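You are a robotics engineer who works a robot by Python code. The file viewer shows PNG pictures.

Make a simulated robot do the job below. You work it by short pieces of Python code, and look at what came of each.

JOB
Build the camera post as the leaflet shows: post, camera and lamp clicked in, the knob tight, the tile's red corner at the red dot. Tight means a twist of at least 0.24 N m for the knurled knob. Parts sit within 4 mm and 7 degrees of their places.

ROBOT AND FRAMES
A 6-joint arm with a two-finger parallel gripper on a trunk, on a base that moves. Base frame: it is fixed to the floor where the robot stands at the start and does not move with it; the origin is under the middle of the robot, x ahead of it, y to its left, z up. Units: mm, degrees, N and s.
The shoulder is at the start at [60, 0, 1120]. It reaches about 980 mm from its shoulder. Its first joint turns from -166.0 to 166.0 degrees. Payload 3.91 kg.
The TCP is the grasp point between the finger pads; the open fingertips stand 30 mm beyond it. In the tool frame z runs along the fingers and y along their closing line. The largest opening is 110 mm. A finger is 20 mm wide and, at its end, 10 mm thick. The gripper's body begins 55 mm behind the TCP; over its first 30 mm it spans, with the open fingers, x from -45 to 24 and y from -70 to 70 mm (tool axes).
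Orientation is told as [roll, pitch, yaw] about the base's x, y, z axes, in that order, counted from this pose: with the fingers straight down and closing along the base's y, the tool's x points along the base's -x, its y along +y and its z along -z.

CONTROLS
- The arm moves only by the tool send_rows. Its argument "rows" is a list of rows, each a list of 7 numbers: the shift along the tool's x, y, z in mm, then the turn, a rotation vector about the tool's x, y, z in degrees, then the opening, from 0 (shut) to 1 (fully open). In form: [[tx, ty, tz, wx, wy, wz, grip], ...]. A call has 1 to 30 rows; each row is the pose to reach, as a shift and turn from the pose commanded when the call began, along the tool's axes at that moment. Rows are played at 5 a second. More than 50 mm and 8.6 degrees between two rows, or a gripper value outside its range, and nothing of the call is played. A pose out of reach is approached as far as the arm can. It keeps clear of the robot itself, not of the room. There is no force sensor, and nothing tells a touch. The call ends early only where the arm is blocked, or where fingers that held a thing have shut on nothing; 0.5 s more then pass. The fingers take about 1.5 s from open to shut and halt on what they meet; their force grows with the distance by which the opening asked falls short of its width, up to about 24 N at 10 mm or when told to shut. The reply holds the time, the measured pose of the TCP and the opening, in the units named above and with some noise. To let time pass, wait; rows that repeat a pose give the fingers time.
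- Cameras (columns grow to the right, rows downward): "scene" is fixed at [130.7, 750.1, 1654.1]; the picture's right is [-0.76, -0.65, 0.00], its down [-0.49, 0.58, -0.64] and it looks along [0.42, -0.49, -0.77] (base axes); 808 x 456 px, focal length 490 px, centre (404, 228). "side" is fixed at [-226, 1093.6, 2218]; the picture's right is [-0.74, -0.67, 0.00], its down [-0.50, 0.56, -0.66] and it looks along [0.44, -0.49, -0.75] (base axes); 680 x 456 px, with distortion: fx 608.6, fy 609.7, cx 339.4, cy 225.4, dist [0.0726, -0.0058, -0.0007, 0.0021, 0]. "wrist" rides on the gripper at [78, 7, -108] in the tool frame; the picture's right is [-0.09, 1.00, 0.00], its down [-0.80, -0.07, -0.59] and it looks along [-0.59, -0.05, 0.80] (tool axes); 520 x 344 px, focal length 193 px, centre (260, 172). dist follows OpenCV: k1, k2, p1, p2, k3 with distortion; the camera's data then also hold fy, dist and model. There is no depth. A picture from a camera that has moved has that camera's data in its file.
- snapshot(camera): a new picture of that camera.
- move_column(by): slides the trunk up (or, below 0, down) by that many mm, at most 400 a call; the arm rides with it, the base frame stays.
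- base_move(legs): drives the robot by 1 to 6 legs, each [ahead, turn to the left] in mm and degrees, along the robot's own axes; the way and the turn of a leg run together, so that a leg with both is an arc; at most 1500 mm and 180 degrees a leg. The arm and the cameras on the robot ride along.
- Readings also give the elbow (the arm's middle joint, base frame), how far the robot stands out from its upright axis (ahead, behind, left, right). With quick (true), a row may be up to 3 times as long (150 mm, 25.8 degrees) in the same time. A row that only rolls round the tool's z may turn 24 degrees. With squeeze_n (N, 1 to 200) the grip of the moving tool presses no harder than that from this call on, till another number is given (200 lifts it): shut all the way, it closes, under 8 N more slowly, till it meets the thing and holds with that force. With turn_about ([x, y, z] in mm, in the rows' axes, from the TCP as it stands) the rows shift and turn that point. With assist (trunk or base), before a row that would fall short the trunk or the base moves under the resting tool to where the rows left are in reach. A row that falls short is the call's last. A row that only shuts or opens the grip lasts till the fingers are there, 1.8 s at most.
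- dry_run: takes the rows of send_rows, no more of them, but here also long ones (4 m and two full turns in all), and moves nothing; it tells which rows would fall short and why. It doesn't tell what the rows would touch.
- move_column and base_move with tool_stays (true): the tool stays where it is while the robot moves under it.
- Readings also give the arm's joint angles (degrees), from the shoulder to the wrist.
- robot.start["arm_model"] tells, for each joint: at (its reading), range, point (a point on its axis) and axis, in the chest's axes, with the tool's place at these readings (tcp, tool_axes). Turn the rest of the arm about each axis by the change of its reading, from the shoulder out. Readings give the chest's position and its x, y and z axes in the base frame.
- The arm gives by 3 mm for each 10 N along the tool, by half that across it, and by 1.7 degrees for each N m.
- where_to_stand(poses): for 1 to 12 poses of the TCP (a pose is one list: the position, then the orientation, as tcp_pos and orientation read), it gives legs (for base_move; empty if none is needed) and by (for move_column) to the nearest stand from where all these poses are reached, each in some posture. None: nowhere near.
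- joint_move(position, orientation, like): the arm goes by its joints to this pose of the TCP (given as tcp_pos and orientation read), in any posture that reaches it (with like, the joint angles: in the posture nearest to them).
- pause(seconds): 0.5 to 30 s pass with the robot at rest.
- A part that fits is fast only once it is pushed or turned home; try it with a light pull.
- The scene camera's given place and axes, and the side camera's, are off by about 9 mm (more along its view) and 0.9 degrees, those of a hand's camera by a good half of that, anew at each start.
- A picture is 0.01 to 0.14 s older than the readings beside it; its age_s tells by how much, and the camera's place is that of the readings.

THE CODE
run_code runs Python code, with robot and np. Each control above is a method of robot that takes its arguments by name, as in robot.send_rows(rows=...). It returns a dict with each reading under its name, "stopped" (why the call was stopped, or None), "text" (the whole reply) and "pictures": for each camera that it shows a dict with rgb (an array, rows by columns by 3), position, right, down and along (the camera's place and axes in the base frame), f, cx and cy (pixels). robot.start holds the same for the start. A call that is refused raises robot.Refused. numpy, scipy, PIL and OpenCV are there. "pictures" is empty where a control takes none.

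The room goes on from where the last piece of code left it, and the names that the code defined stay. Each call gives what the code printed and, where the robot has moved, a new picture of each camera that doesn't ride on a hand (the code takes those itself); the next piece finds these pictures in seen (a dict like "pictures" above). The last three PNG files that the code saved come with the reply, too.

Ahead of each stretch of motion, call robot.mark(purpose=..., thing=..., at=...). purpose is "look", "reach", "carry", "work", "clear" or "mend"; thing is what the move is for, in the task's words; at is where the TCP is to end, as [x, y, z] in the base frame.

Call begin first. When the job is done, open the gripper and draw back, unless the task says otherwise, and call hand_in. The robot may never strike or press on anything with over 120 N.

Request:
begin()

```text
The code runs in /workdir/runs/start0.
clock: 0.0
tcp_pos: [425.2, -58.7, 1064.5]
orientation: [0.0, -0.1, 0.0]
opening: 110.1
joint angles: [9.2, 7.3, 0.0, 129.3, 0.0, 43.4, -9.2]
elbow: [147.2, -14.9, 1512.2]
trunk travel left (down, up): [-545.0, 65.0]
robot x, y, heading: [3.1, 1.3, -0.0]
stands out: [477.0, 260.0, 263.0, 263.0]
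chest position: [-0.5, 0.2, 1120.4]
chest axes: [[1.0, 0.0, -0.0001], [0.0, 1.0, 0.0], [0.0001, 0.0, 1.0]]
at 0 s; pictures: scene, side
```

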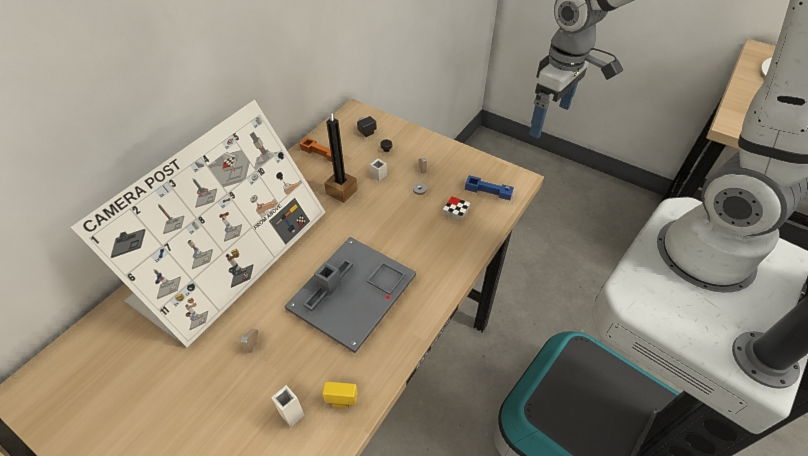

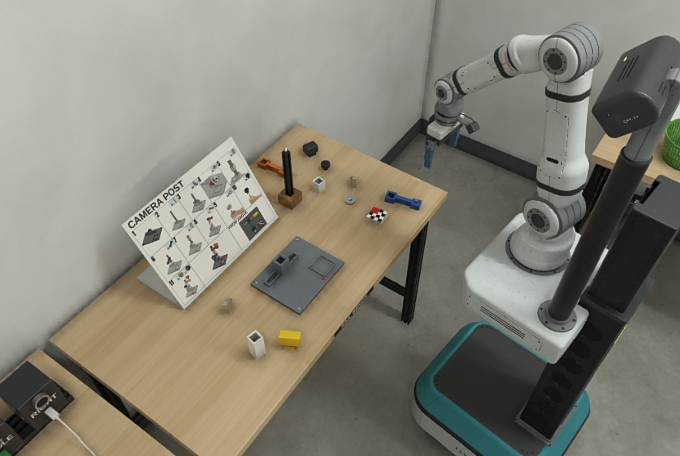

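```python
from PIL import Image
import cv2, os
print(robot.start.keys())
print(robot.start['arm_model'])
for k,v in robot.start['pictures'].items():
    print(k,{a:b for a,b in v.items() if a!='rgb'})
def crop(img,box,s,name):
    im=Image.fromarray(np.asarray(img).astype(np.uint8)).crop(box)
    im=im.resize((int(im.width*s),int(im.height*s)),Image.LANCZOS); im.save(name)
r=robot.snapshot(camera='wrist')
print(r['text'])
w=r['pictures']['wrist']
print({a:b for a,b in w.items() if a!='rgb'})
crop(w['rgb'],(0,0,520,344),2,'w.png')
sc=robot.start['pictures']['scene']
crop(sc['rgb'],(60,90,340,360),4,'leaf.png')
crop(sc['rgb'],(280,95,540,245),5,'parts.png')
```

```text
dict_keys(['stopped', 'text', 'clock', 'tcp_pos', 'orientation', 'opening', 'joint angles', 'elbow', 'trunk travel left (down, up)', 'robot x, y, heading', 'stands out', 'chest position', 'chest axes', 'pictures', 'arm_model'])
{'at': [9.18, 7.28, 0.0, 129.28, -0.01, 43.44, -9.17], 'range': [[-164.0, 164.0], [-84.0, 118.0], [0.0, 0.0], [2.0, 147.0], [-164.0, 164.0], [-115.0, 115.0], [-172.0, 172.0]], 'point': [[59.9, 0.0, -159.8], [59.9, 0.0, 0.2], [74.9, -2.4, 119.2], [146.9, -14.1, 392.1], [254.4, -31.5, 332.2], [425.2, -59.1, 149.5], [425.2, -59.1, 79.5]], 'axis': [[0.0001, 0.0, -1.0], [0.1596, 0.9872, 0.0], [0.0, 0.0, 0.0], [0.1596, 0.9872, 0.0], [0.6789, -0.1097, -0.726], [0.1595, 0.9872, -0.0001], [0.0, -0.0001, -1.0]], 'slides': [False, False, False, False, False, False, False], 'tcp': [425.2, -59.1, -55.5], 'tool_axes': [[-1.0, 0.0001, 0.0], [0.0001, 1.0, -0.0001], [0.0, -0.0001, -1.0]]}
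scene {'position': array([ 130.7,  750.1, 1654.1]), 'right': array([-0.7641, -0.6451,  0.    ]), 'down': array([-0.4938,  0.5849, -0.6434]), 'along': array([ 0.4151, -0.4916, -0.7655]), 'f': 490.4, 'cx': 404.0, 'cy': 228.0, 'age_s': 0.073}
wrist {'position': array([ 347.3,  -51. , 1172.6]), 'right': array([0.0897, 0.996 , 0.0014]), 'down': array([ 0.8003, -0.0729,  0.5952]), 'along': array([ 0.593 , -0.0522, -0.8036]), 'f': 193.0, 'cx': 260.0, 'cy': 172.0, 'age_s': 0.035}
side {'position': array([-226. , 1093.6, 2218. ]), 'right': array([-0.7406, -0.672 ,  0.    ]), 'down': array([-0.5049,  0.5565, -0.6598]), 'along': array([ 0.4434, -0.4887, -0.7514]), 'f': 608.6, 'cx': 339.4, 'cy': 225.4, 'fy': 609.7, 'dist': array([ 0.0726, -0.0058, -0.0007,  0.0021,  0.    ]), 'model': 'radial', 'age_s': 0.086}
taken
{'position': array([ 347.3,  -51. , 1172.6]), 'right': array([0.0897, 0.996 , 0.0014]), 'down': array([ 0.8003, -0.0729,  0.5952]), 'along': array([ 0.593 , -0.0522, -0.8036]), 'f': 193.0, 'cx': 260.0, 'cy': 172.0, 'age_s': 0.035}
at 0 s; pictures: w.png, leaf.png, parts.png
```

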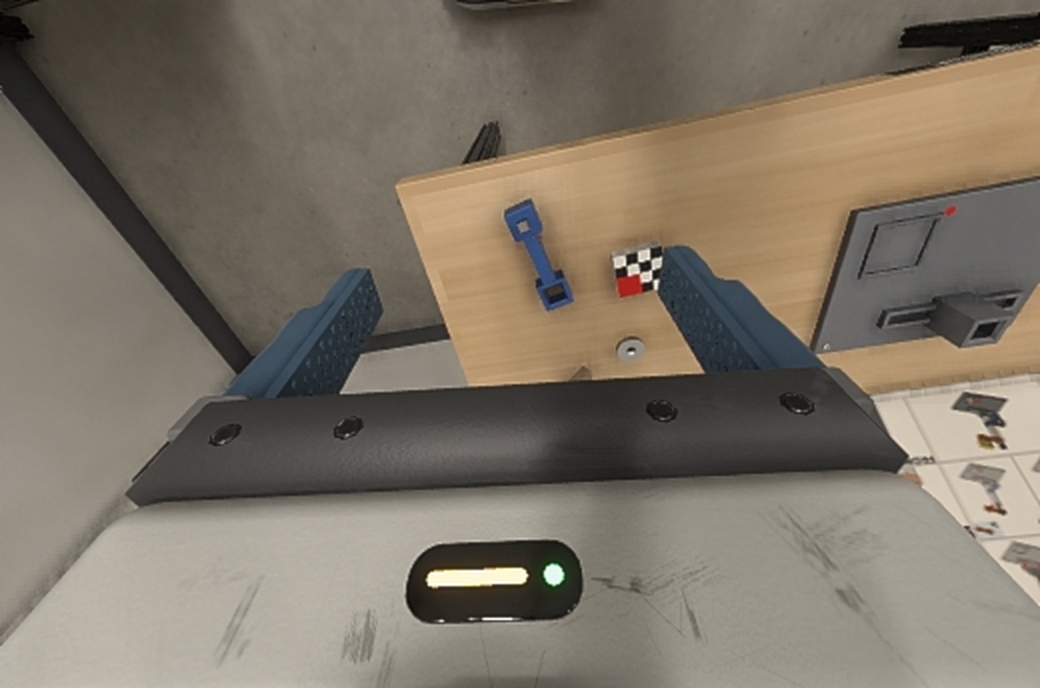

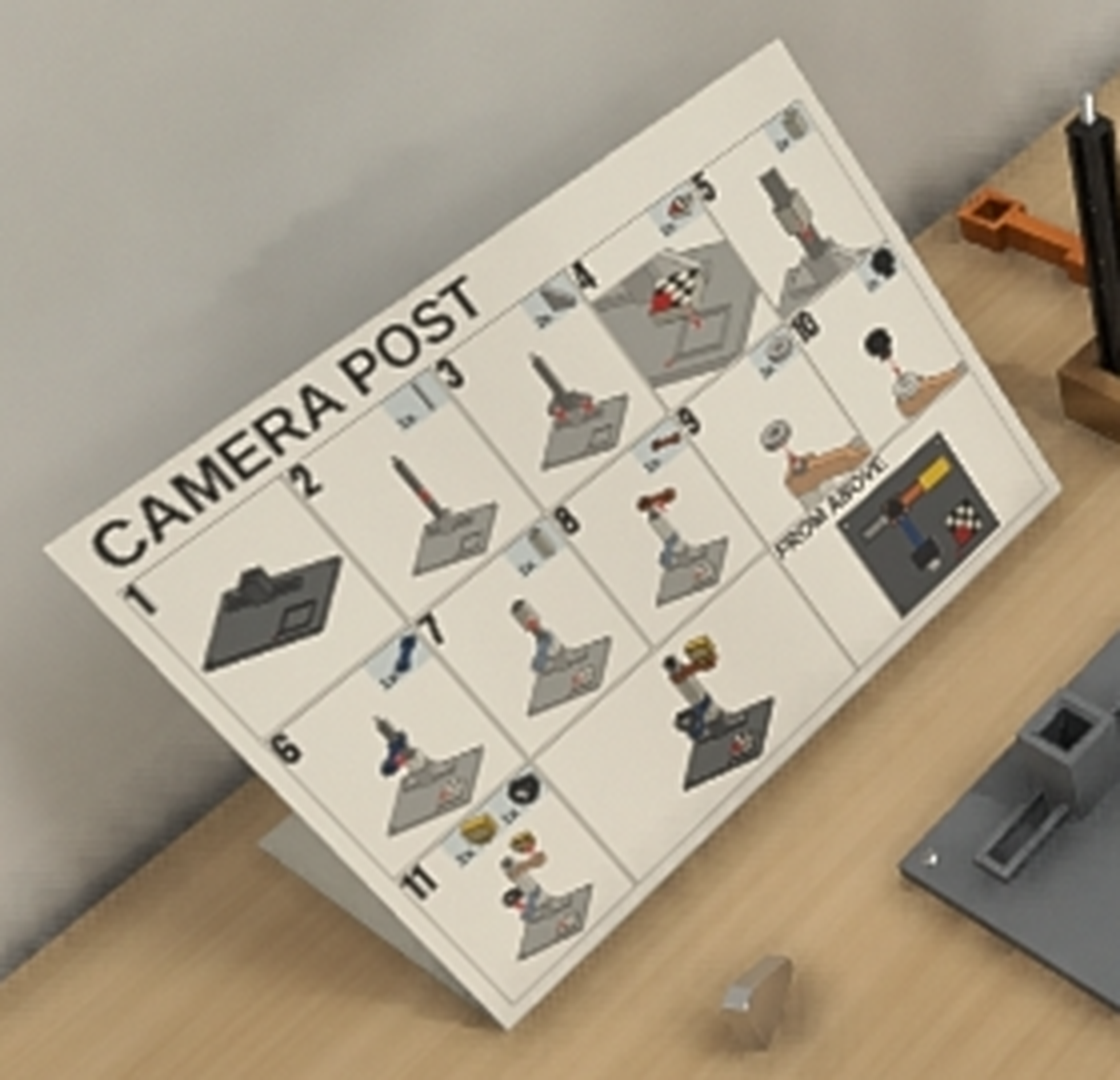

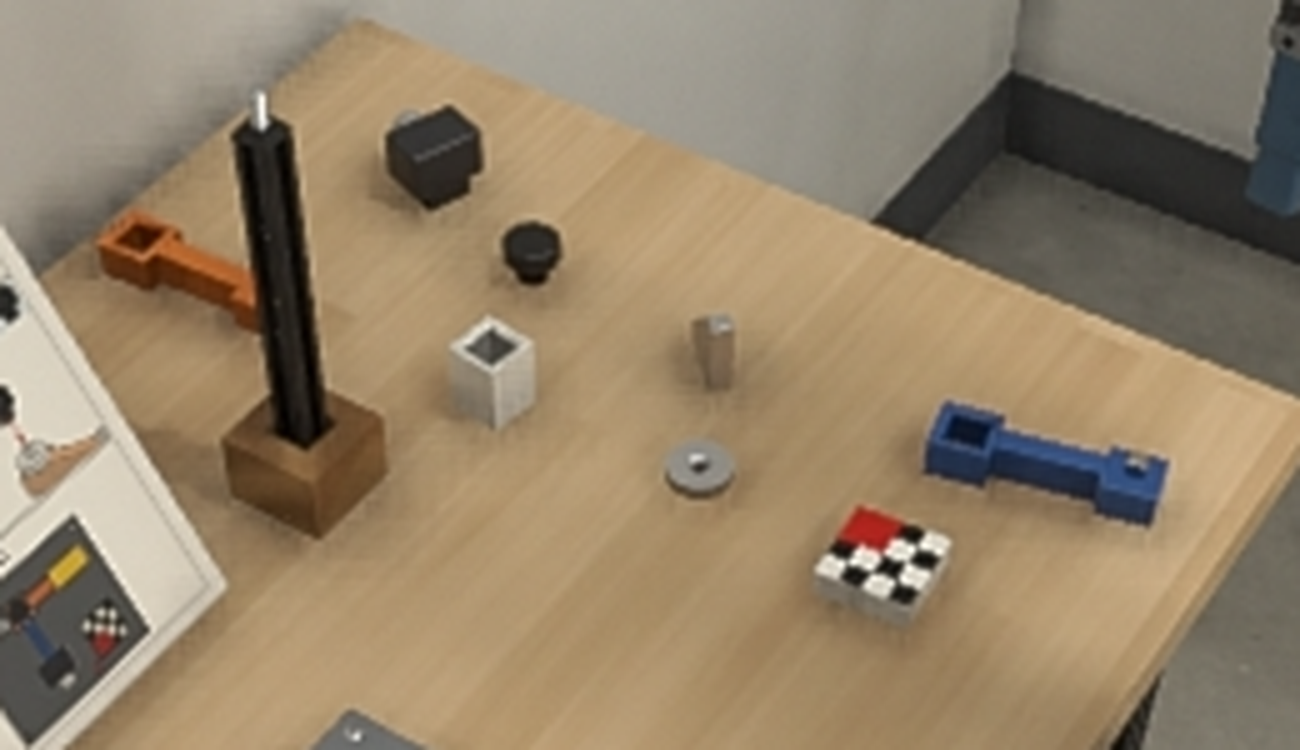

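```python
def avg(cam,n=8):
    L=[robot.snapshot(camera=cam)['pictures'][cam] for i in range(n)]
    p=dict(L[-1]); p['rgb']=np.mean([np.asarray(l['rgb'],float) for l in L],0)
    for k in ['position','right','down','along']:
        p[k]=np.mean([l[k] for l in L],0)
    p['sd']=np.std([np.asarray(l['rgb'],float) for l in L],0).mean()
    return p
S0=avg('scene',12); D0=avg('side',12); W0=avg('wrist',8)
print(S0['sd'],D0['sd'],W0['sd'])
print(robot.snapshot(camera='scene').keys())
src=np.float32([[60+44/4,90+547/4],[60+779/4,90+39/4],[60+1060/4,90+487/4],[60+508/4,90+1029/4]])-0.5
H=cv2.getPerspectiveTransform(src,np.float32([[0,0],[1500,0],[1500,1050],[0,1050]]))
o=cv2.warpPerspective(S0['rgb'].astype(np.float32),H,(1500,1050),flags=cv2.INTER_LANCZOS4)
Image.fromarray(o.clip(0,255).astype(np.uint8)).save('leaf.png')
crop(S0['rgb'],(220,220,440,440),5,'plate.png')
```

```text
0.7166356753658902 0.7165870800331562 6.0753517972363245
dict_keys(['stopped', 'text', 'taken', 'pictures'])
at 0 s; pictures: leaf.png, plate.png
```

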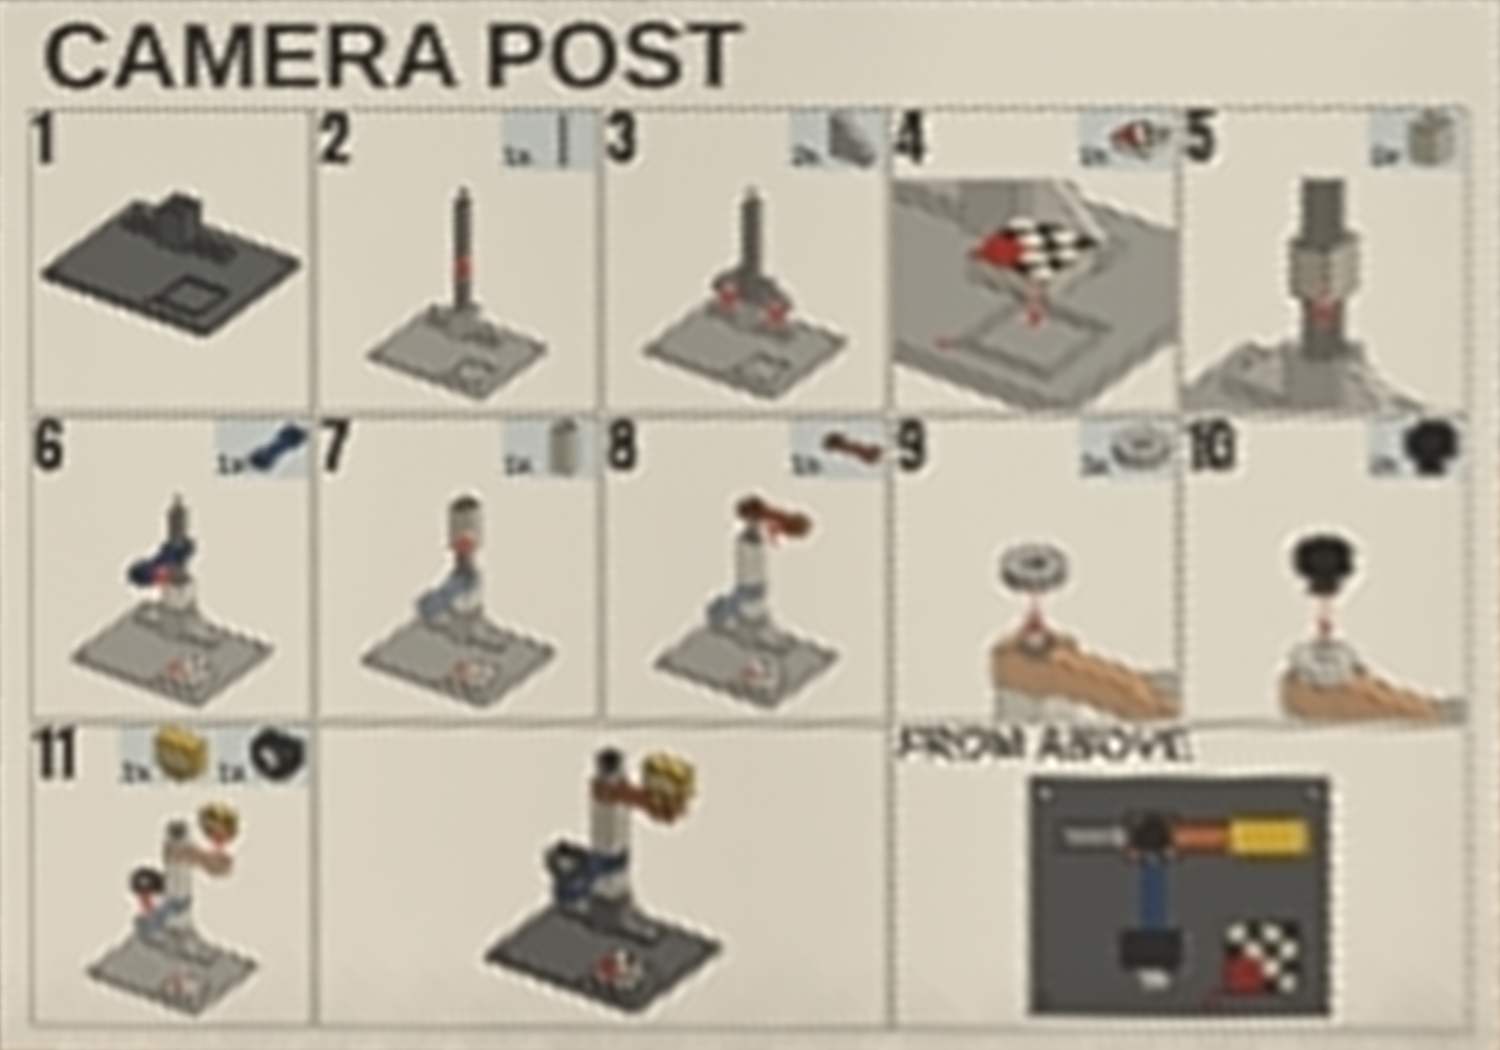

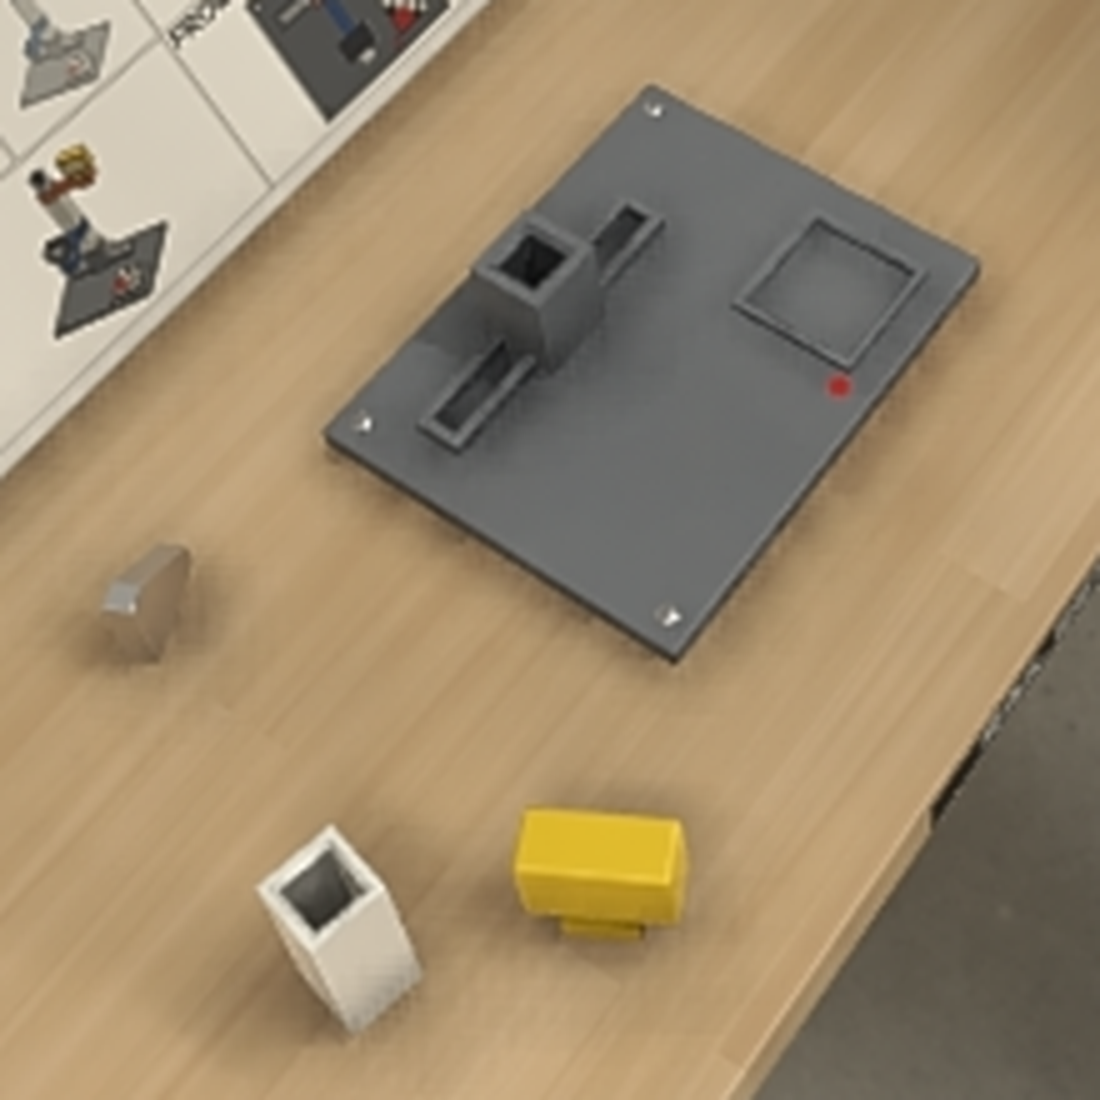

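```python
crop(D0['rgb'],(200,220,360,370),7,'a.png')
crop(D0['rgb'],(245,115,455,235),7,'b.png')
crop(W0['rgb'],(190,60,520,200),5,'c.png')
```

```text
at 0 s; pictures: a.png, b.png, c.png
```

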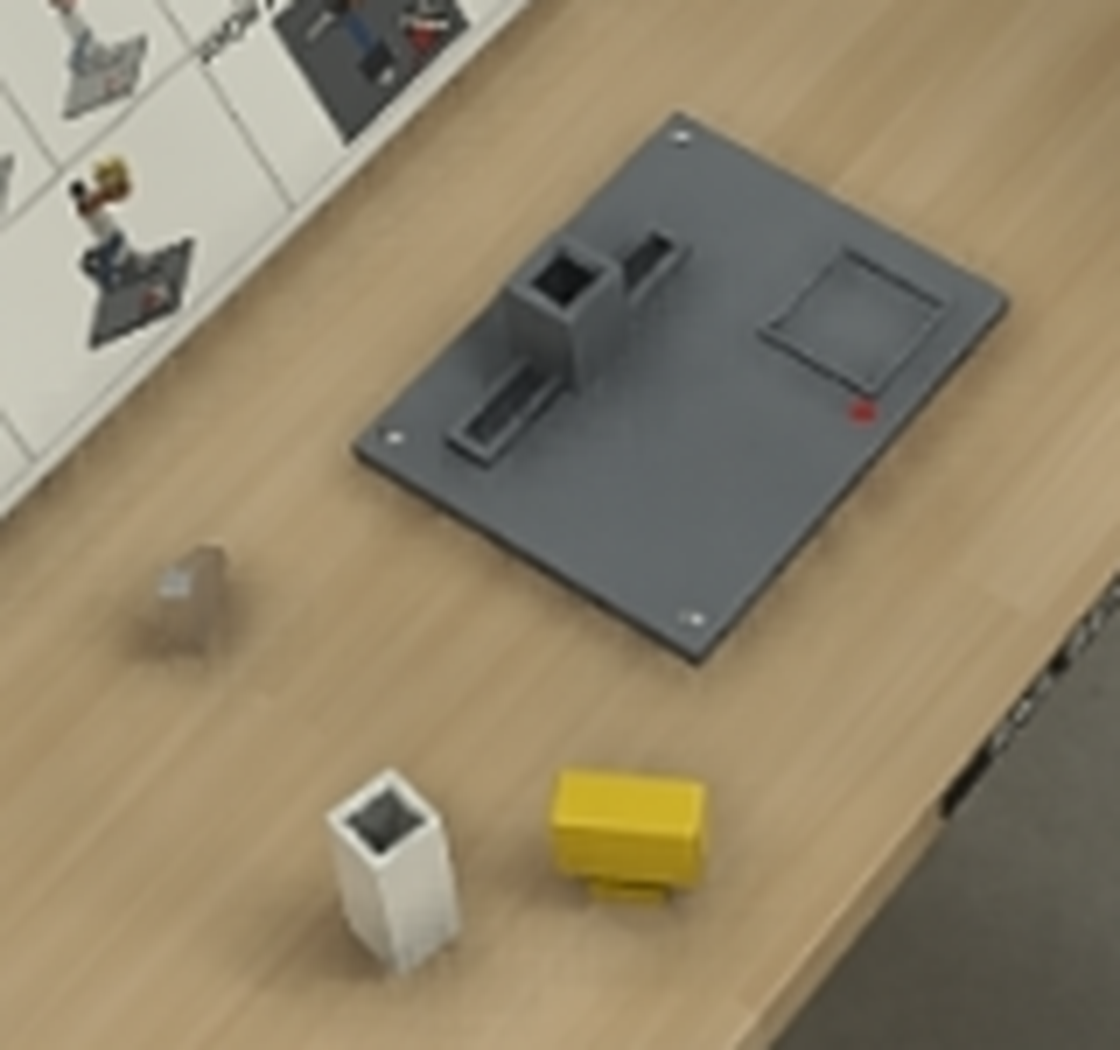

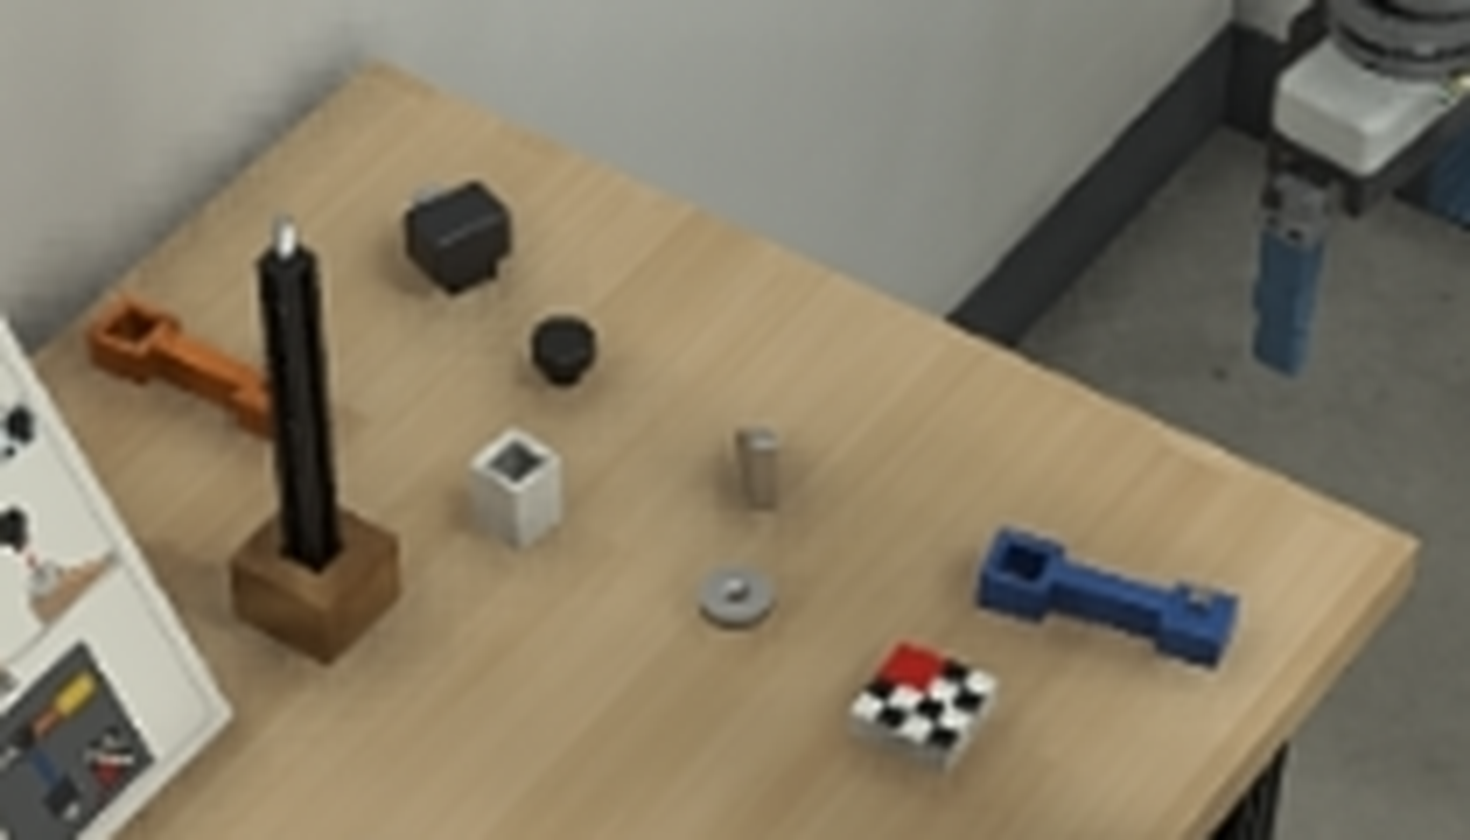

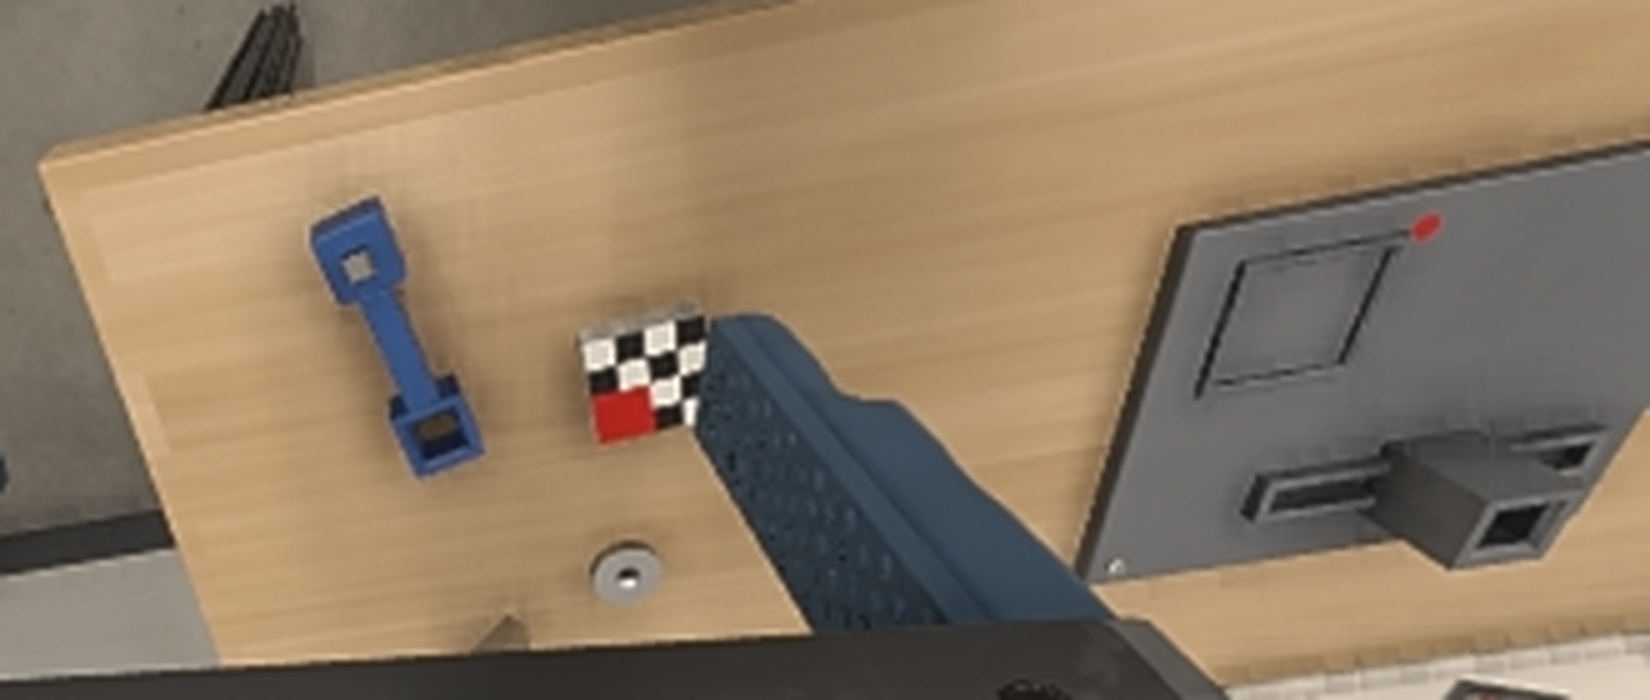

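```python
from scipy.spatial.transform import Rotation as Rot
from scipy.optimize import least_squares
np.set_printoptions(precision=2,suppress=True,linewidth=150)
R0=np.diag([-1.,1,-1])
def o2R(o): return Rot.from_euler('xyz',o,degrees=True).as_matrix()@R0
def R2o(R): return Rot.from_matrix(R@R0).as_euler('xyz',degrees=True)
def camR(p):
    M=np.array([p['right'],p['down'],p['along']]).T
    u,s,vt=np.linalg.svd(M); return u@vt
CORR={'scene':np.zeros(6),'side':np.zeros(6),'wrist':np.zeros(6)}
def cname(p): return {193:'wrist',490:'scene',608:'side'}[int(p['f'])]
def campose(p,corr=None):
    c=(corr or CORR)[cname(p)]; R=camR(p)
    return np.array(p['position'])+R@c[:3], R@Rot.from_rotvec(np.radians(c[3:])).as_matrix()
def proj(p,X,corr=None):
    t,R=campose(p,corr); Y=(np.atleast_2d(X)-t)@R
    x=Y[:,0]/Y[:,2]; y=Y[:,1]/Y[:,2]
    if 'dist' in p:
        k1,k2,p1,p2,k3=p['dist']; r2=x*x+y*y; s=1+k1*r2+k2*r2*r2
        x,y=x*s+2*p1*x*y+p2*(r2+2*x*x), y*s+p1*(r2+2*y*y)+2*p2*x*y
    o=np.c_[p['f']*x+p['cx'],p.get('fy',p['f'])*y+p['cy']]
    return o[0] if np.ndim(X)==1 else o
def ray(p,uv,corr=None):
    t,R=campose(p,corr)
    x=(uv[0]-p['cx'])/p['f']; y=(uv[1]-p['cy'])/p.get('fy',p['f'])
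    if 'dist' in p:
        x,y=cv2.undistortPoints(np.array([[[x,y]]],float),np.eye(3),np.array(p['dist']))[0,0]
    d=R@np.array([x,y,1]); return t,d/np.linalg.norm(d)
def onz(p,uv,z):
    t,d=ray(p,uv); return t+d*(z-t[2])/d[2]
def tri(obs):
    A=np.zeros((3,3));b=np.zeros(3)
    for p,uv in obs:
        t,d=ray(p,uv); M=np.eye(3)-np.outer(d,d); A+=M; b+=M@t
    X=np.linalg.solve(A,b)
    X=least_squares(lambda X:np.concatenate([proj(p,X)-uv for p,uv in obs]),X).x
    return X
def px(box,s): return lambda u,v: np.array([box[0]+u/s,box[1]+v/s])
sp=px((220,220),5); sq=px((280,95),5); da=px((200,220),7); db=px((245,115),7); wc=px((190,60),5)
OBS={
'pl_br':[(S0,sp(650,85)),(D0,da(678,113)),(W0,wc(1090,584))],
'pl_fr':[(S0,sp(980,262)),(D0,da(1010,299)),(W0,wc(1196,231))],
'pl_fl':[(S0,sp(675,654)),(D0,da(698,656))],
'pl_bl':[(S0,sp(325,434)),(D0,da(353,446))],
'dot':[(S0,sp(839.5,386.5)),(D0,da(862,411)),(W0,wc(1427,226))],
'sock':[(S0,sp(530,260)),(D0,da(565,279)),(W0,wc(1517,523))],
'washer':[(S0,sq(700,464)),(D0,db(737,593)),(W0,wc(628,576))],
'tabc':[(S0,np.array([543.5,177.3])),(D0,db(1418,541)),(W0,wc(47,185))],
'tilered':[(S0,sq(870,528)),(D0,db(912,666)),(W0,wc(623,414))],
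'bluehole':[(S0,sq(967,428)),(D0,db(1022,557)),(W0,wc(440,436))],
'posttip':[(S0,sq(260,93)),(D0,db(285,222))],
'spS':[(S0,sq(492,346)),(D0,db(516,459))],
'spL':[(S0,sp(322,887)),(D0,da(385,818))],
}
for k,o in OBS.items():
    X=tri(o); print(k,X,[ (proj(p,X)-uv).round(1) for p,uv in o])
def BA(OBS,extra=None,verbose=True):
    keys=list(OBS); X0=np.array([tri(OBS[k]) for k in keys])
    def un(x): return {'scene':x[:6],'side':x[6:12],'wrist':x[12:18]},dict(zip(keys,x[18:].reshape(-1,3)))
    def f(x):
        c,P=un(x); r=[]
        for k in keys:
            for p,uv in OBS[k]: r.append((proj(p,P[k],c)-uv)/0.35)
        r.append(x[:6]/np.array([6,6,9,.55,.55,.55])); r.append(x[6:12]/np.array([6,6,9,.55,.55,.55])); r.append(x[12:18]/np.array([3,3,5,.3,.3,.3]))
        if extra: r.append(np.atleast_1d(extra(c,P)))
        return np.concatenate(r)
    s=least_squares(f,np.r_[CORR['scene'],CORR['side'],CORR['wrist'],X0.ravel()])
    c,P=un(s.x)
    if verbose:
        print(c,'cost',s.cost)
        for k in keys: print(k,P[k],[ (proj(p,P[k],c)-uv).round(1).tolist() for p,uv in OBS[k]])
    return c,P
def ex(c,P):
    z=np.array([P[k][2] for k in ['pl_br','pl_fr','pl_fl','pl_bl','dot']])
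    return np.r_[(z-z.mean())/0.3]
c,P=BA(OBS,ex); CORR.update(c)
```

```text
pl_br [677.25 292.31 791.78] [array([ 0.1, -1.4]), array([-0.1,  2. ]), array([0. , 0.1])]
pl_fr [500.27 270.96 791.07] [array([ 0.5, -1.2]), array([0.2, 2.4]), array([0.1, 0.8])]
pl_fl [446.07 509.17 859.11] [array([0.1, 0. ]), array([-0.2, -0. ])]
pl_bl [617.56 525.69 845.84] [array([-0.7, -0.7]), array([0.9, 1. ])]
dot [504.75 357.41 793.84] [array([ 0.3, -1.5]), array([0.1, 2.7]), array([0.1, 0.5])]
sock [618.48 414.74 840.66] [array([ 0.6, -1.2]), array([-0.5,  2.2]), array([0. , 0.5])]
washer [658.89  63.08 784.87] [array([-0.1, -1.3]), array([0.6, 2.6]), array([-0.1,  0.8])]
tabc [ 445.87 -179.39  777.51] [array([ 0.3, -2. ]), array([1. , 3.4]), array([0.3, 0.9])]
tilered [562.02  51.38 794.14] [array([ 0.3, -1. ]), array([1. , 3.1]), array([0.1, 1.6])]
bluehole [563.12 -29.9  799.88] [array([ 0.2, -1. ]), array([1.3, 3.5]), array([0. , 1.9])]
posttip [864.84 140.66 950.89] [array([-0.,  0.]), array([ 0., -0.])]
spS [933.43 -72.54 602.5 ] [array([-0.7, -0.1]), array([0.8, 0.1])]
spL [458.66 649.49 902.43] [array([-0.1, -0. ]), array([0.1, 0. ])]
{'scene': array([ 3.72,  1.71,  3.49,  0.11, -0.08,  0.1 ]), 'side': array([ 0.48,  0.09, -3.16, -0.32,  0.09,  0.66]), 'wrist': array([ 0.53,  0.97,  0.89,  0.11, -0.38, -0.29])} cost 14.328137237358835
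pl_br [676.77 290.12 786.86] [[-0.0, -0.2], [-0.2, -0.2], [0.1, -0.4]]
pl_fr [499.76 269.21 786.66] [[0.2, -0.1], [0.0, -0.5], [0.4, 0.1]]
pl_fl [474.05 485.05 786.87] [[-0.1, 0.1], [0.1, -0.1]]
pl_bl [650.25 506.61 786.87] [[-0.1, -0.1], [0.2, 0.2]]
dot [504.79 356.03 787.1 ] [[-0.2, 0.2], [0.1, 0.4], [-0.4, -0.1]]
sock [618.43 412.62 835.42] [[0.3, 0.0], [-0.4, 0.0], [0.0, 0.1]]
washer [657.6   61.07 780.52] [[-0.1, -0.1], [-0.1, -0.2], [0.0, -0.3]]
tabc [ 447.26 -186.92  764.46] [[-0.2, -0.2], [-0.2, 0.1], [-0.1, -0.3]]
tilered [561.35  49.35 788.94] [[0.1, 0.2], [0.2, 0.1], [0.0, 0.4]]
bluehole [562.43 -32.2  794.64] [[0.1, 0.1], [0.3, 0.3], [0.0, 0.5]]
posttip [ 800.88  189.85 1009.9 ] [[-0.0, 0.0], [0.0, -0.0]]
spS [782.12  76.63 796.98] [[-0.0, -0.0], [0.0, 0.0]]
spL [477.6  640.32 856.3 ] [[0.0, 0.0], [-0.0, -0.0]]
at 0 s; pictures: none, as the robot has not moved
```

```python
def ortho(p,x0,x1,y0,y1,z,s,name=None,grid=50):
    # view from above: up = +x, left = +y
    ys=y1-(np.arange(int((y1-y0)*s))+.5)/s; xs=x1-(np.arange(int((x1-x0)*s))+.5)/s
    YY,XX=np.meshgrid(ys,xs)
    uv=proj(p,np.c_[XX.ravel(),YY.ravel(),np.full(XX.size,z)])-0.5
    im=cv2.remap(np.asarray(p['rgb'],np.float32),uv[:,0].reshape(XX.shape).astype(np.float32),uv[:,1].reshape(XX.shape).astype(np.float32),cv2.INTER_CUBIC).clip(0,255).astype(np.uint8)
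    if grid:
        ov=im.copy()
        for x in np.arange(np.ceil(x0/grid)*grid,x1,grid):
            v=int((x1-x)*s); cv2.line(ov,(0,v),(im.shape[1],v),(0,255,255),1); cv2.putText(im,str(int(x)),(0,v-2),0,0.45,(255,0,0),1); cv2.putText(ov,str(int(x)),(0,v-2),0,0.45,(255,0,0),1)
        for y in np.arange(np.ceil(y0/grid)*grid,y1,grid):
            u=int((y1-y)*s); cv2.line(ov,(u,0),(u,im.shape[0]),(0,255,255),1); cv2.putText(im,str(int(y)),(u+2,12),0,0.45,(255,0,0),1); cv2.putText(ov,str(int(y)),(u+2,12),0,0.45,(255,0,0),1)
        im=cv2.addWeighted(im,0.7,ov,0.3,0)
    if name: Image.fromarray(im).save(name)
    return im
ortho(S0,380,1050,-220,760,778,1.6,'a.png')
ZT=778
for n,uv,z in [('leaf bl',(60+508/4,90+1029/4),ZT),('leaf br',(60+1060/4,90+487/4),ZT),('holder near bottom',sq(319,538),ZT),('holder left bottom',sq(231,493),ZT),('holder right bottom',sq(387,470),ZT),('spS bottom near',sq(497,427),ZT),('spL bottom near',sp(355,1033),ZT),('lamp',sp(603,935),ZT),('gus1',sp(155,660),ZT),('gus2',sq(720,388),ZT),('knob',sq(533,275),ZT),('cam',sq(432,207),ZT),('orange',sq(138,235),ZT+20)]:
    print(n,onz(S0,uv,z))
print(tri([(S0,(60+44/4,90+547/4)),(D0,(122,225))]),tri([(S0,(60+779/4,90+39/4)),(D0,(231,136.5))]))
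crop(S0['rgb'],(500,0,660,150),7,'b.png')
crop(S0['rgb'],(290,105,400,210),10,'c.png')
```

```text
leaf bl [731.34 686.03 778.  ]
leaf br [782.38 268.34 778.  ]
holder near bottom [769.04 217.96 778.  ]
holder left bottom [823.91 224.24 778.  ]
holder right bottom [775.8  162.99 778.  ]
spS bottom near [754.22 104.93 778.  ]
spL bottom near [463.99 656.47 778.  ]
lamp [422.23 576.82 778.  ]
gus1 [628.68 612.58 778.  ]
gus2 [685.47   9.88 778.  ]
knob [817.39   5.85 778.  ]
cam [897.79  -0.85 778.  ]
orange [984.66 134.28 798.  ]
[ 872.    703.02 1046.54] [ 928.01  286.25 1039.23]
at 0 s; pictures: a.png, b.png, c.png
```

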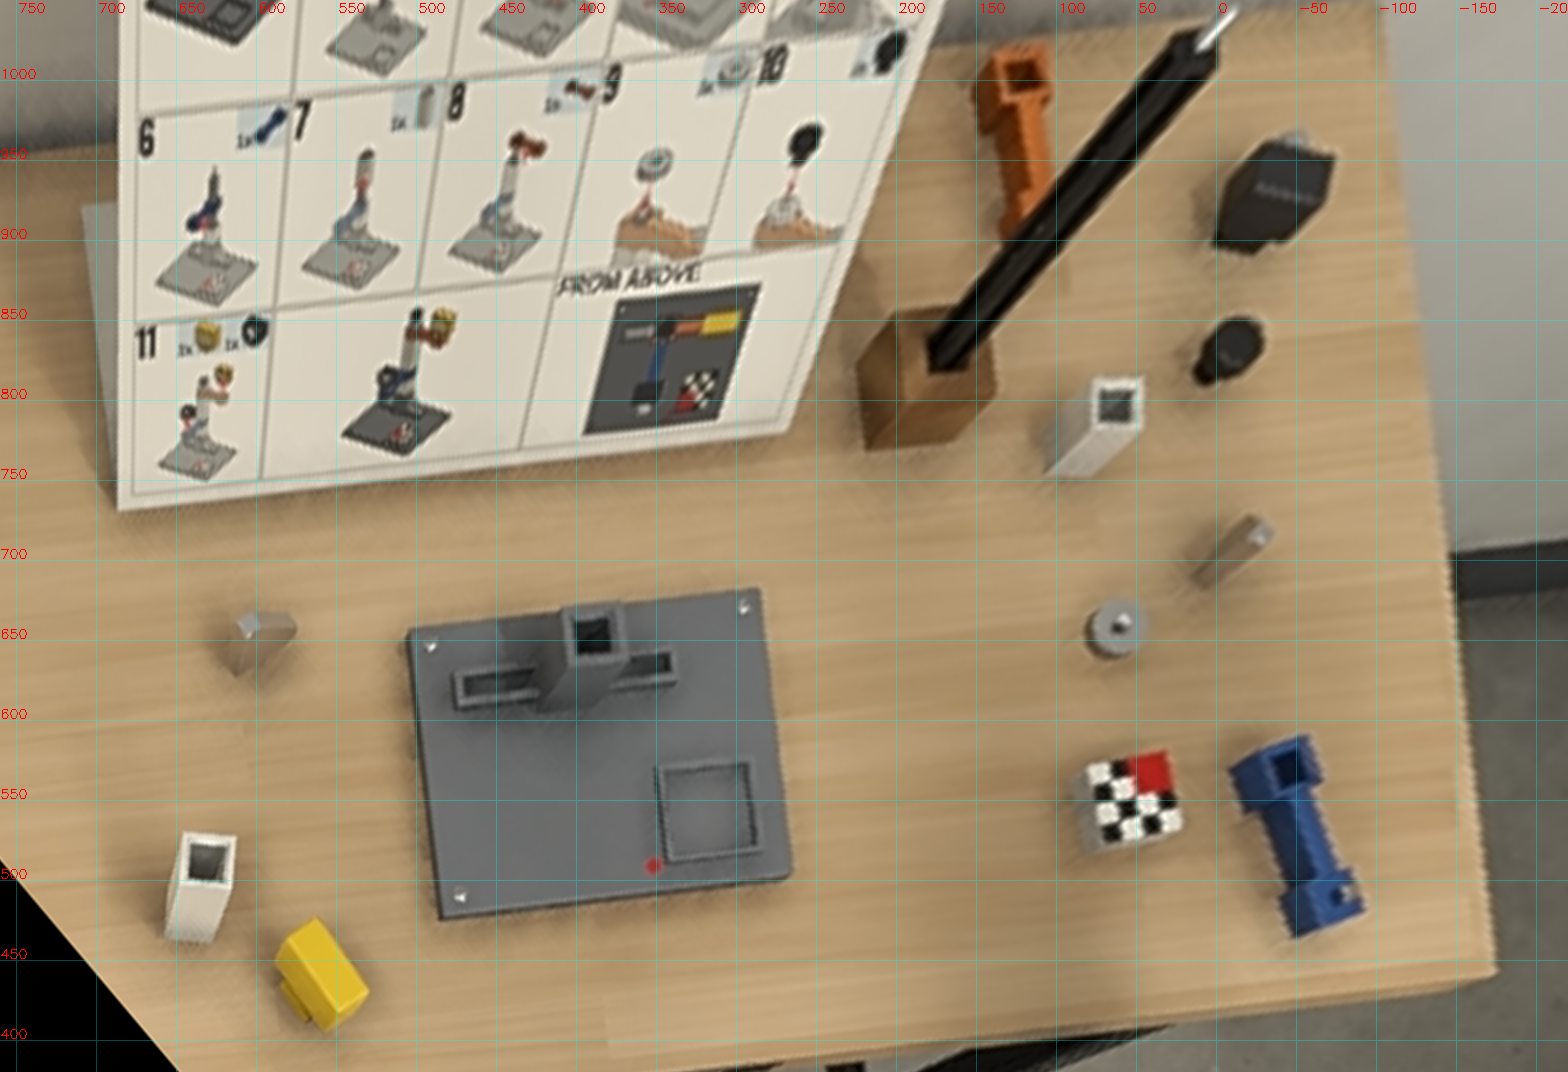

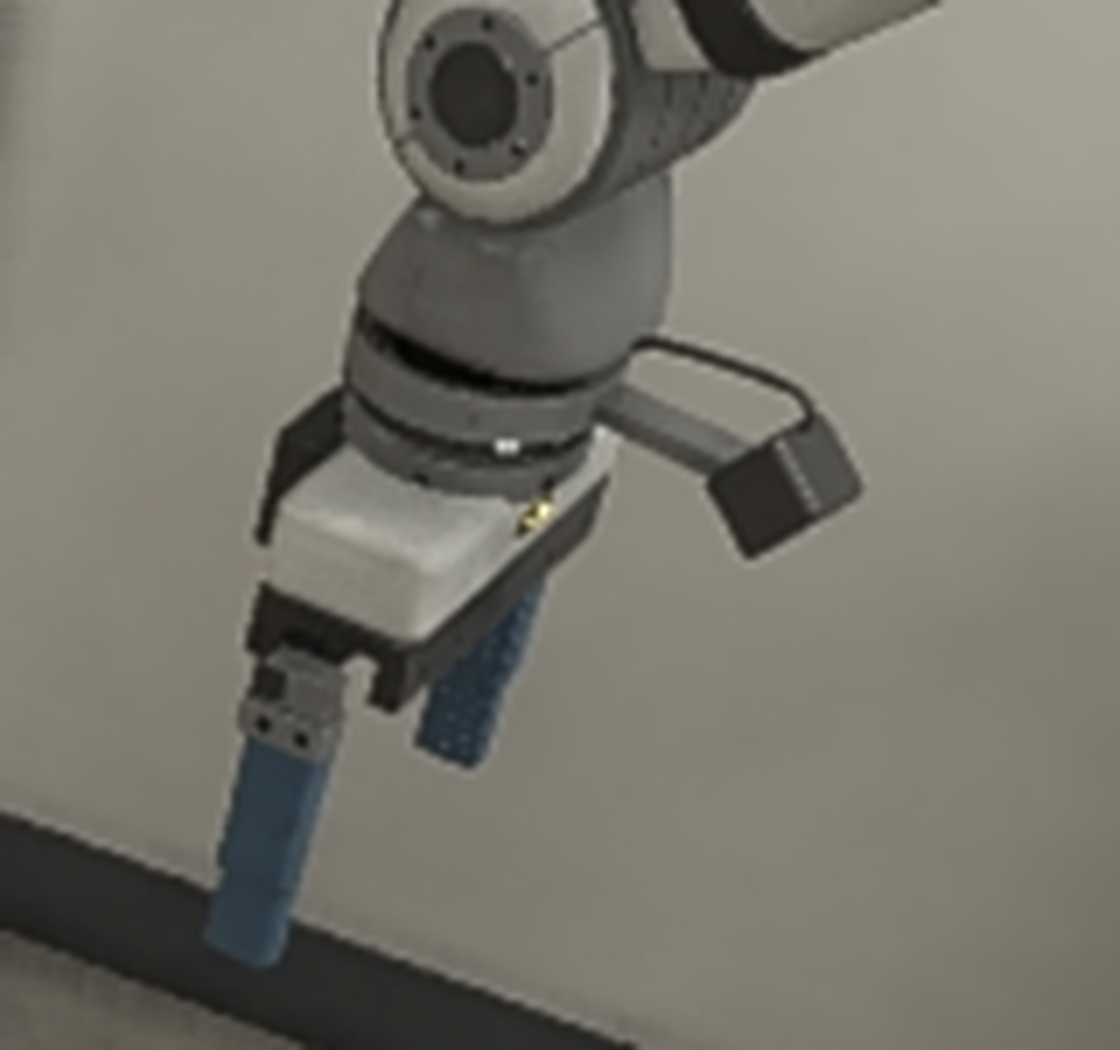

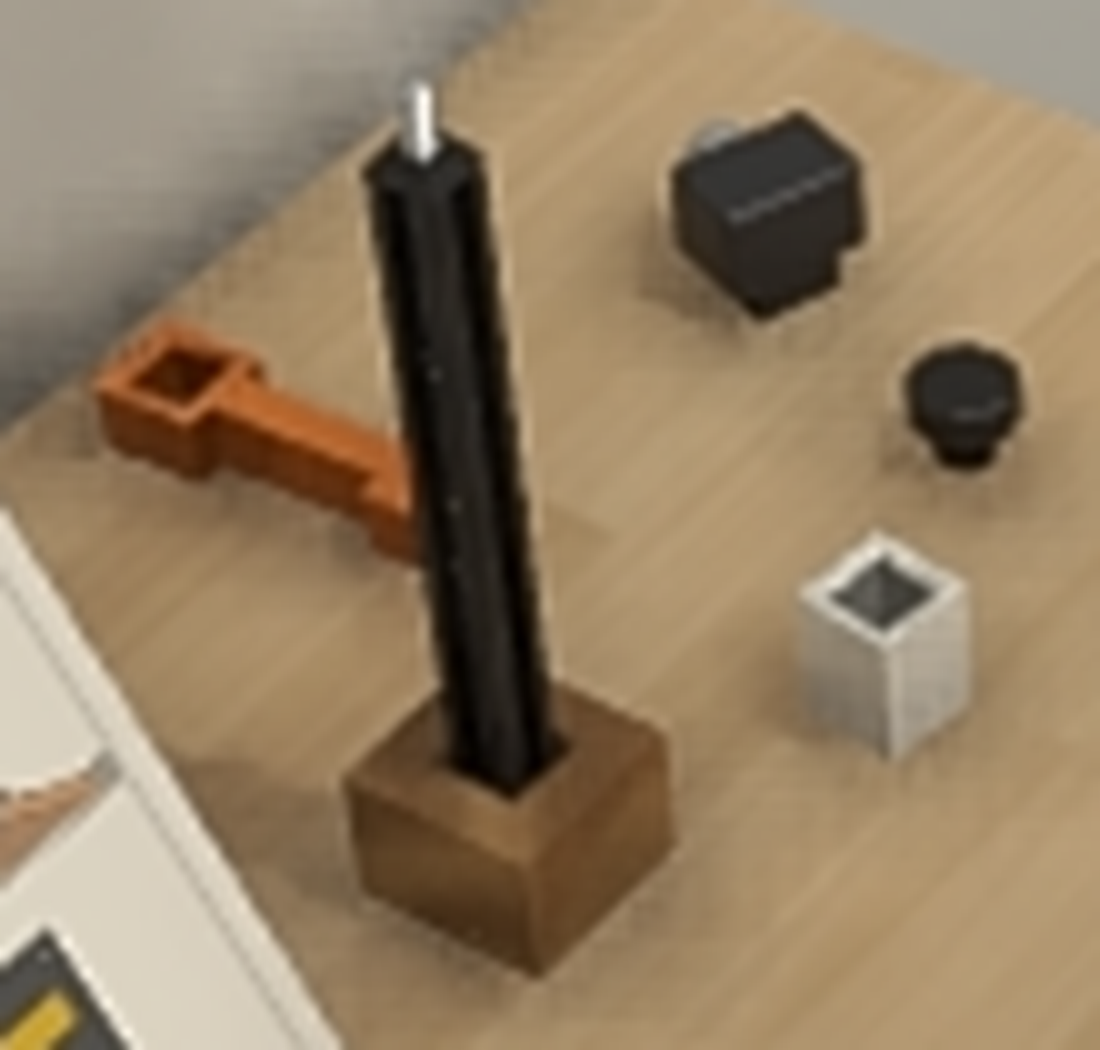

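```python
print('leg R foot',onz(W0,(246,62),0),onz(D0,(407,321),0),onz(S0,(481,329),0))
print('leg L foot',onz(W0,(452,18),0))
for z in (200,250,300,350): print('base corners',z,onz(D0,(412,393),z),onz(D0,(480,322),z),onz(D0,(590,410),z),onz(S0,(500,415),z),onz(S0,(560,332),z))
for z in (940,960): print('chest',z,onz(S0,(600,295),z),onz(S0,(668,198),z),onz(S0,(790,405),z))
crop(W0['rgb'],(200,0,520,100),5,'a.png')
crop(D0['rgb'],(280,200,680,456),4,'b.png')
AM=robot.start['arm_model']; JI=[0,1,3,4,5,6]
AT=np.array(AM['at'])[JI]; RG=np.array(AM['range'])[JI]; PT=np.array(AM['point'])[JI]; AX=np.array(AM['axis'])[JI]; AX/=np.linalg.norm(AX,axis=1)[:,None]
def rv(v):
    return cv2.Rodrigues(np.asarray(v,float))[0]
def fk(q,allp=False):
    R=np.eye(3); t=np.zeros(3); pts=[]
    for i in range(6):
        pts.append(R@PT[i]+t)
        Ri=rv(AX[i]*np.radians(q[i]-AT[i])); t=R@(PT[i]-Ri@PT[i])+t; R=R@Ri
    p=R@np.array(AM['tcp'])+t; Rt=R@np.array(AM['tool_axes']).T
    return (p,Rt,pts) if allp else (p,Rt)
def Rz(a): return rv([0,0,np.radians(a)])
def ik(p,R,chest,q0):
    cp,cR=chest; pl=cR.T@(np.array(p)-cp); Rl=cR.T@R
    def f(q):
        a,b=fk(q); return np.r_[a-pl,200*cv2.Rodrigues(b@Rl.T)[0].ravel()]
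    s=least_squares(f,q0,method='lm'); return s.x,np.linalg.norm(s.fun)
def TR(yaw,tilt=0):
    # tilt>0: fingers lean toward the heading 'yaw' (camera below/behind); tilt<0: camera on top
    return o2R([0,-tilt,yaw])
print(TR(0,30)[:,2])
print(robot.where_to_stand(poses=[[800,190,980,0,0,7],[945,130,812,0,0,12],[618,412,1100,0,0,7],[635,600,820,0,0,60],[478,640,850,0,0,0],[520,-45,812,0,0,19],[905,-20,820,0,0,-15]]))
```

```text
leg R foot [ 479.31 -145.25    0.  ] [ 493.2  -124.63    0.  ] [ 488.7  -122.12    0.  ]
leg L foot [385.26 849.13   0.  ]
base corners 200 [236.21 208.24 200.  ] [ 217.39 -196.8   200.  ] [-249.67 -148.48  200.  ] [243.36 180.16 200.  ] [ 240.63 -174.44  200.  ]
base corners 250 [224.73 230.18 250.  ] [ 206.37 -164.83  250.  ] [-249.13 -117.71  250.  ] [239.4 199.7 250. ] [ 236.77 -142.67  250.  ]
base corners 300 [213.25 252.13 300.  ] [ 195.35 -132.87  300.  ] [-248.59  -86.94  300.  ] [235.44 219.24 300.  ] [ 232.9 -110.9  300. ]
base corners 350 [201.76 274.07 350.  ] [ 184.33 -100.9   350.  ] [-248.04  -56.17  350.  ] [231.47 238.79 350.  ] [229.03 -79.14 350.  ]
chest 940 [165.49 189.53 940.  ] [ 163.42 -108.89  940.  ] [-128.95  186.45  940.  ]
chest 960 [164.45 205.22 960.  ] [162.43 -84.79 960.  ] [-121.7   202.23  960.  ]
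[ 0.5   0.   -0.87]
{'stopped': None, 'text': 'legs: [[0.0, 36.9], [375.0, 0.0], [0.0, -36.9]]\nby: 0.0', 'legs': [[0.0, 36.9], [375.0, 0.0], [0.0, -36.9]], 'by': 0.0, 'pictures': {}}
at 0 s; pictures: scene, side, a.png, b.png
```

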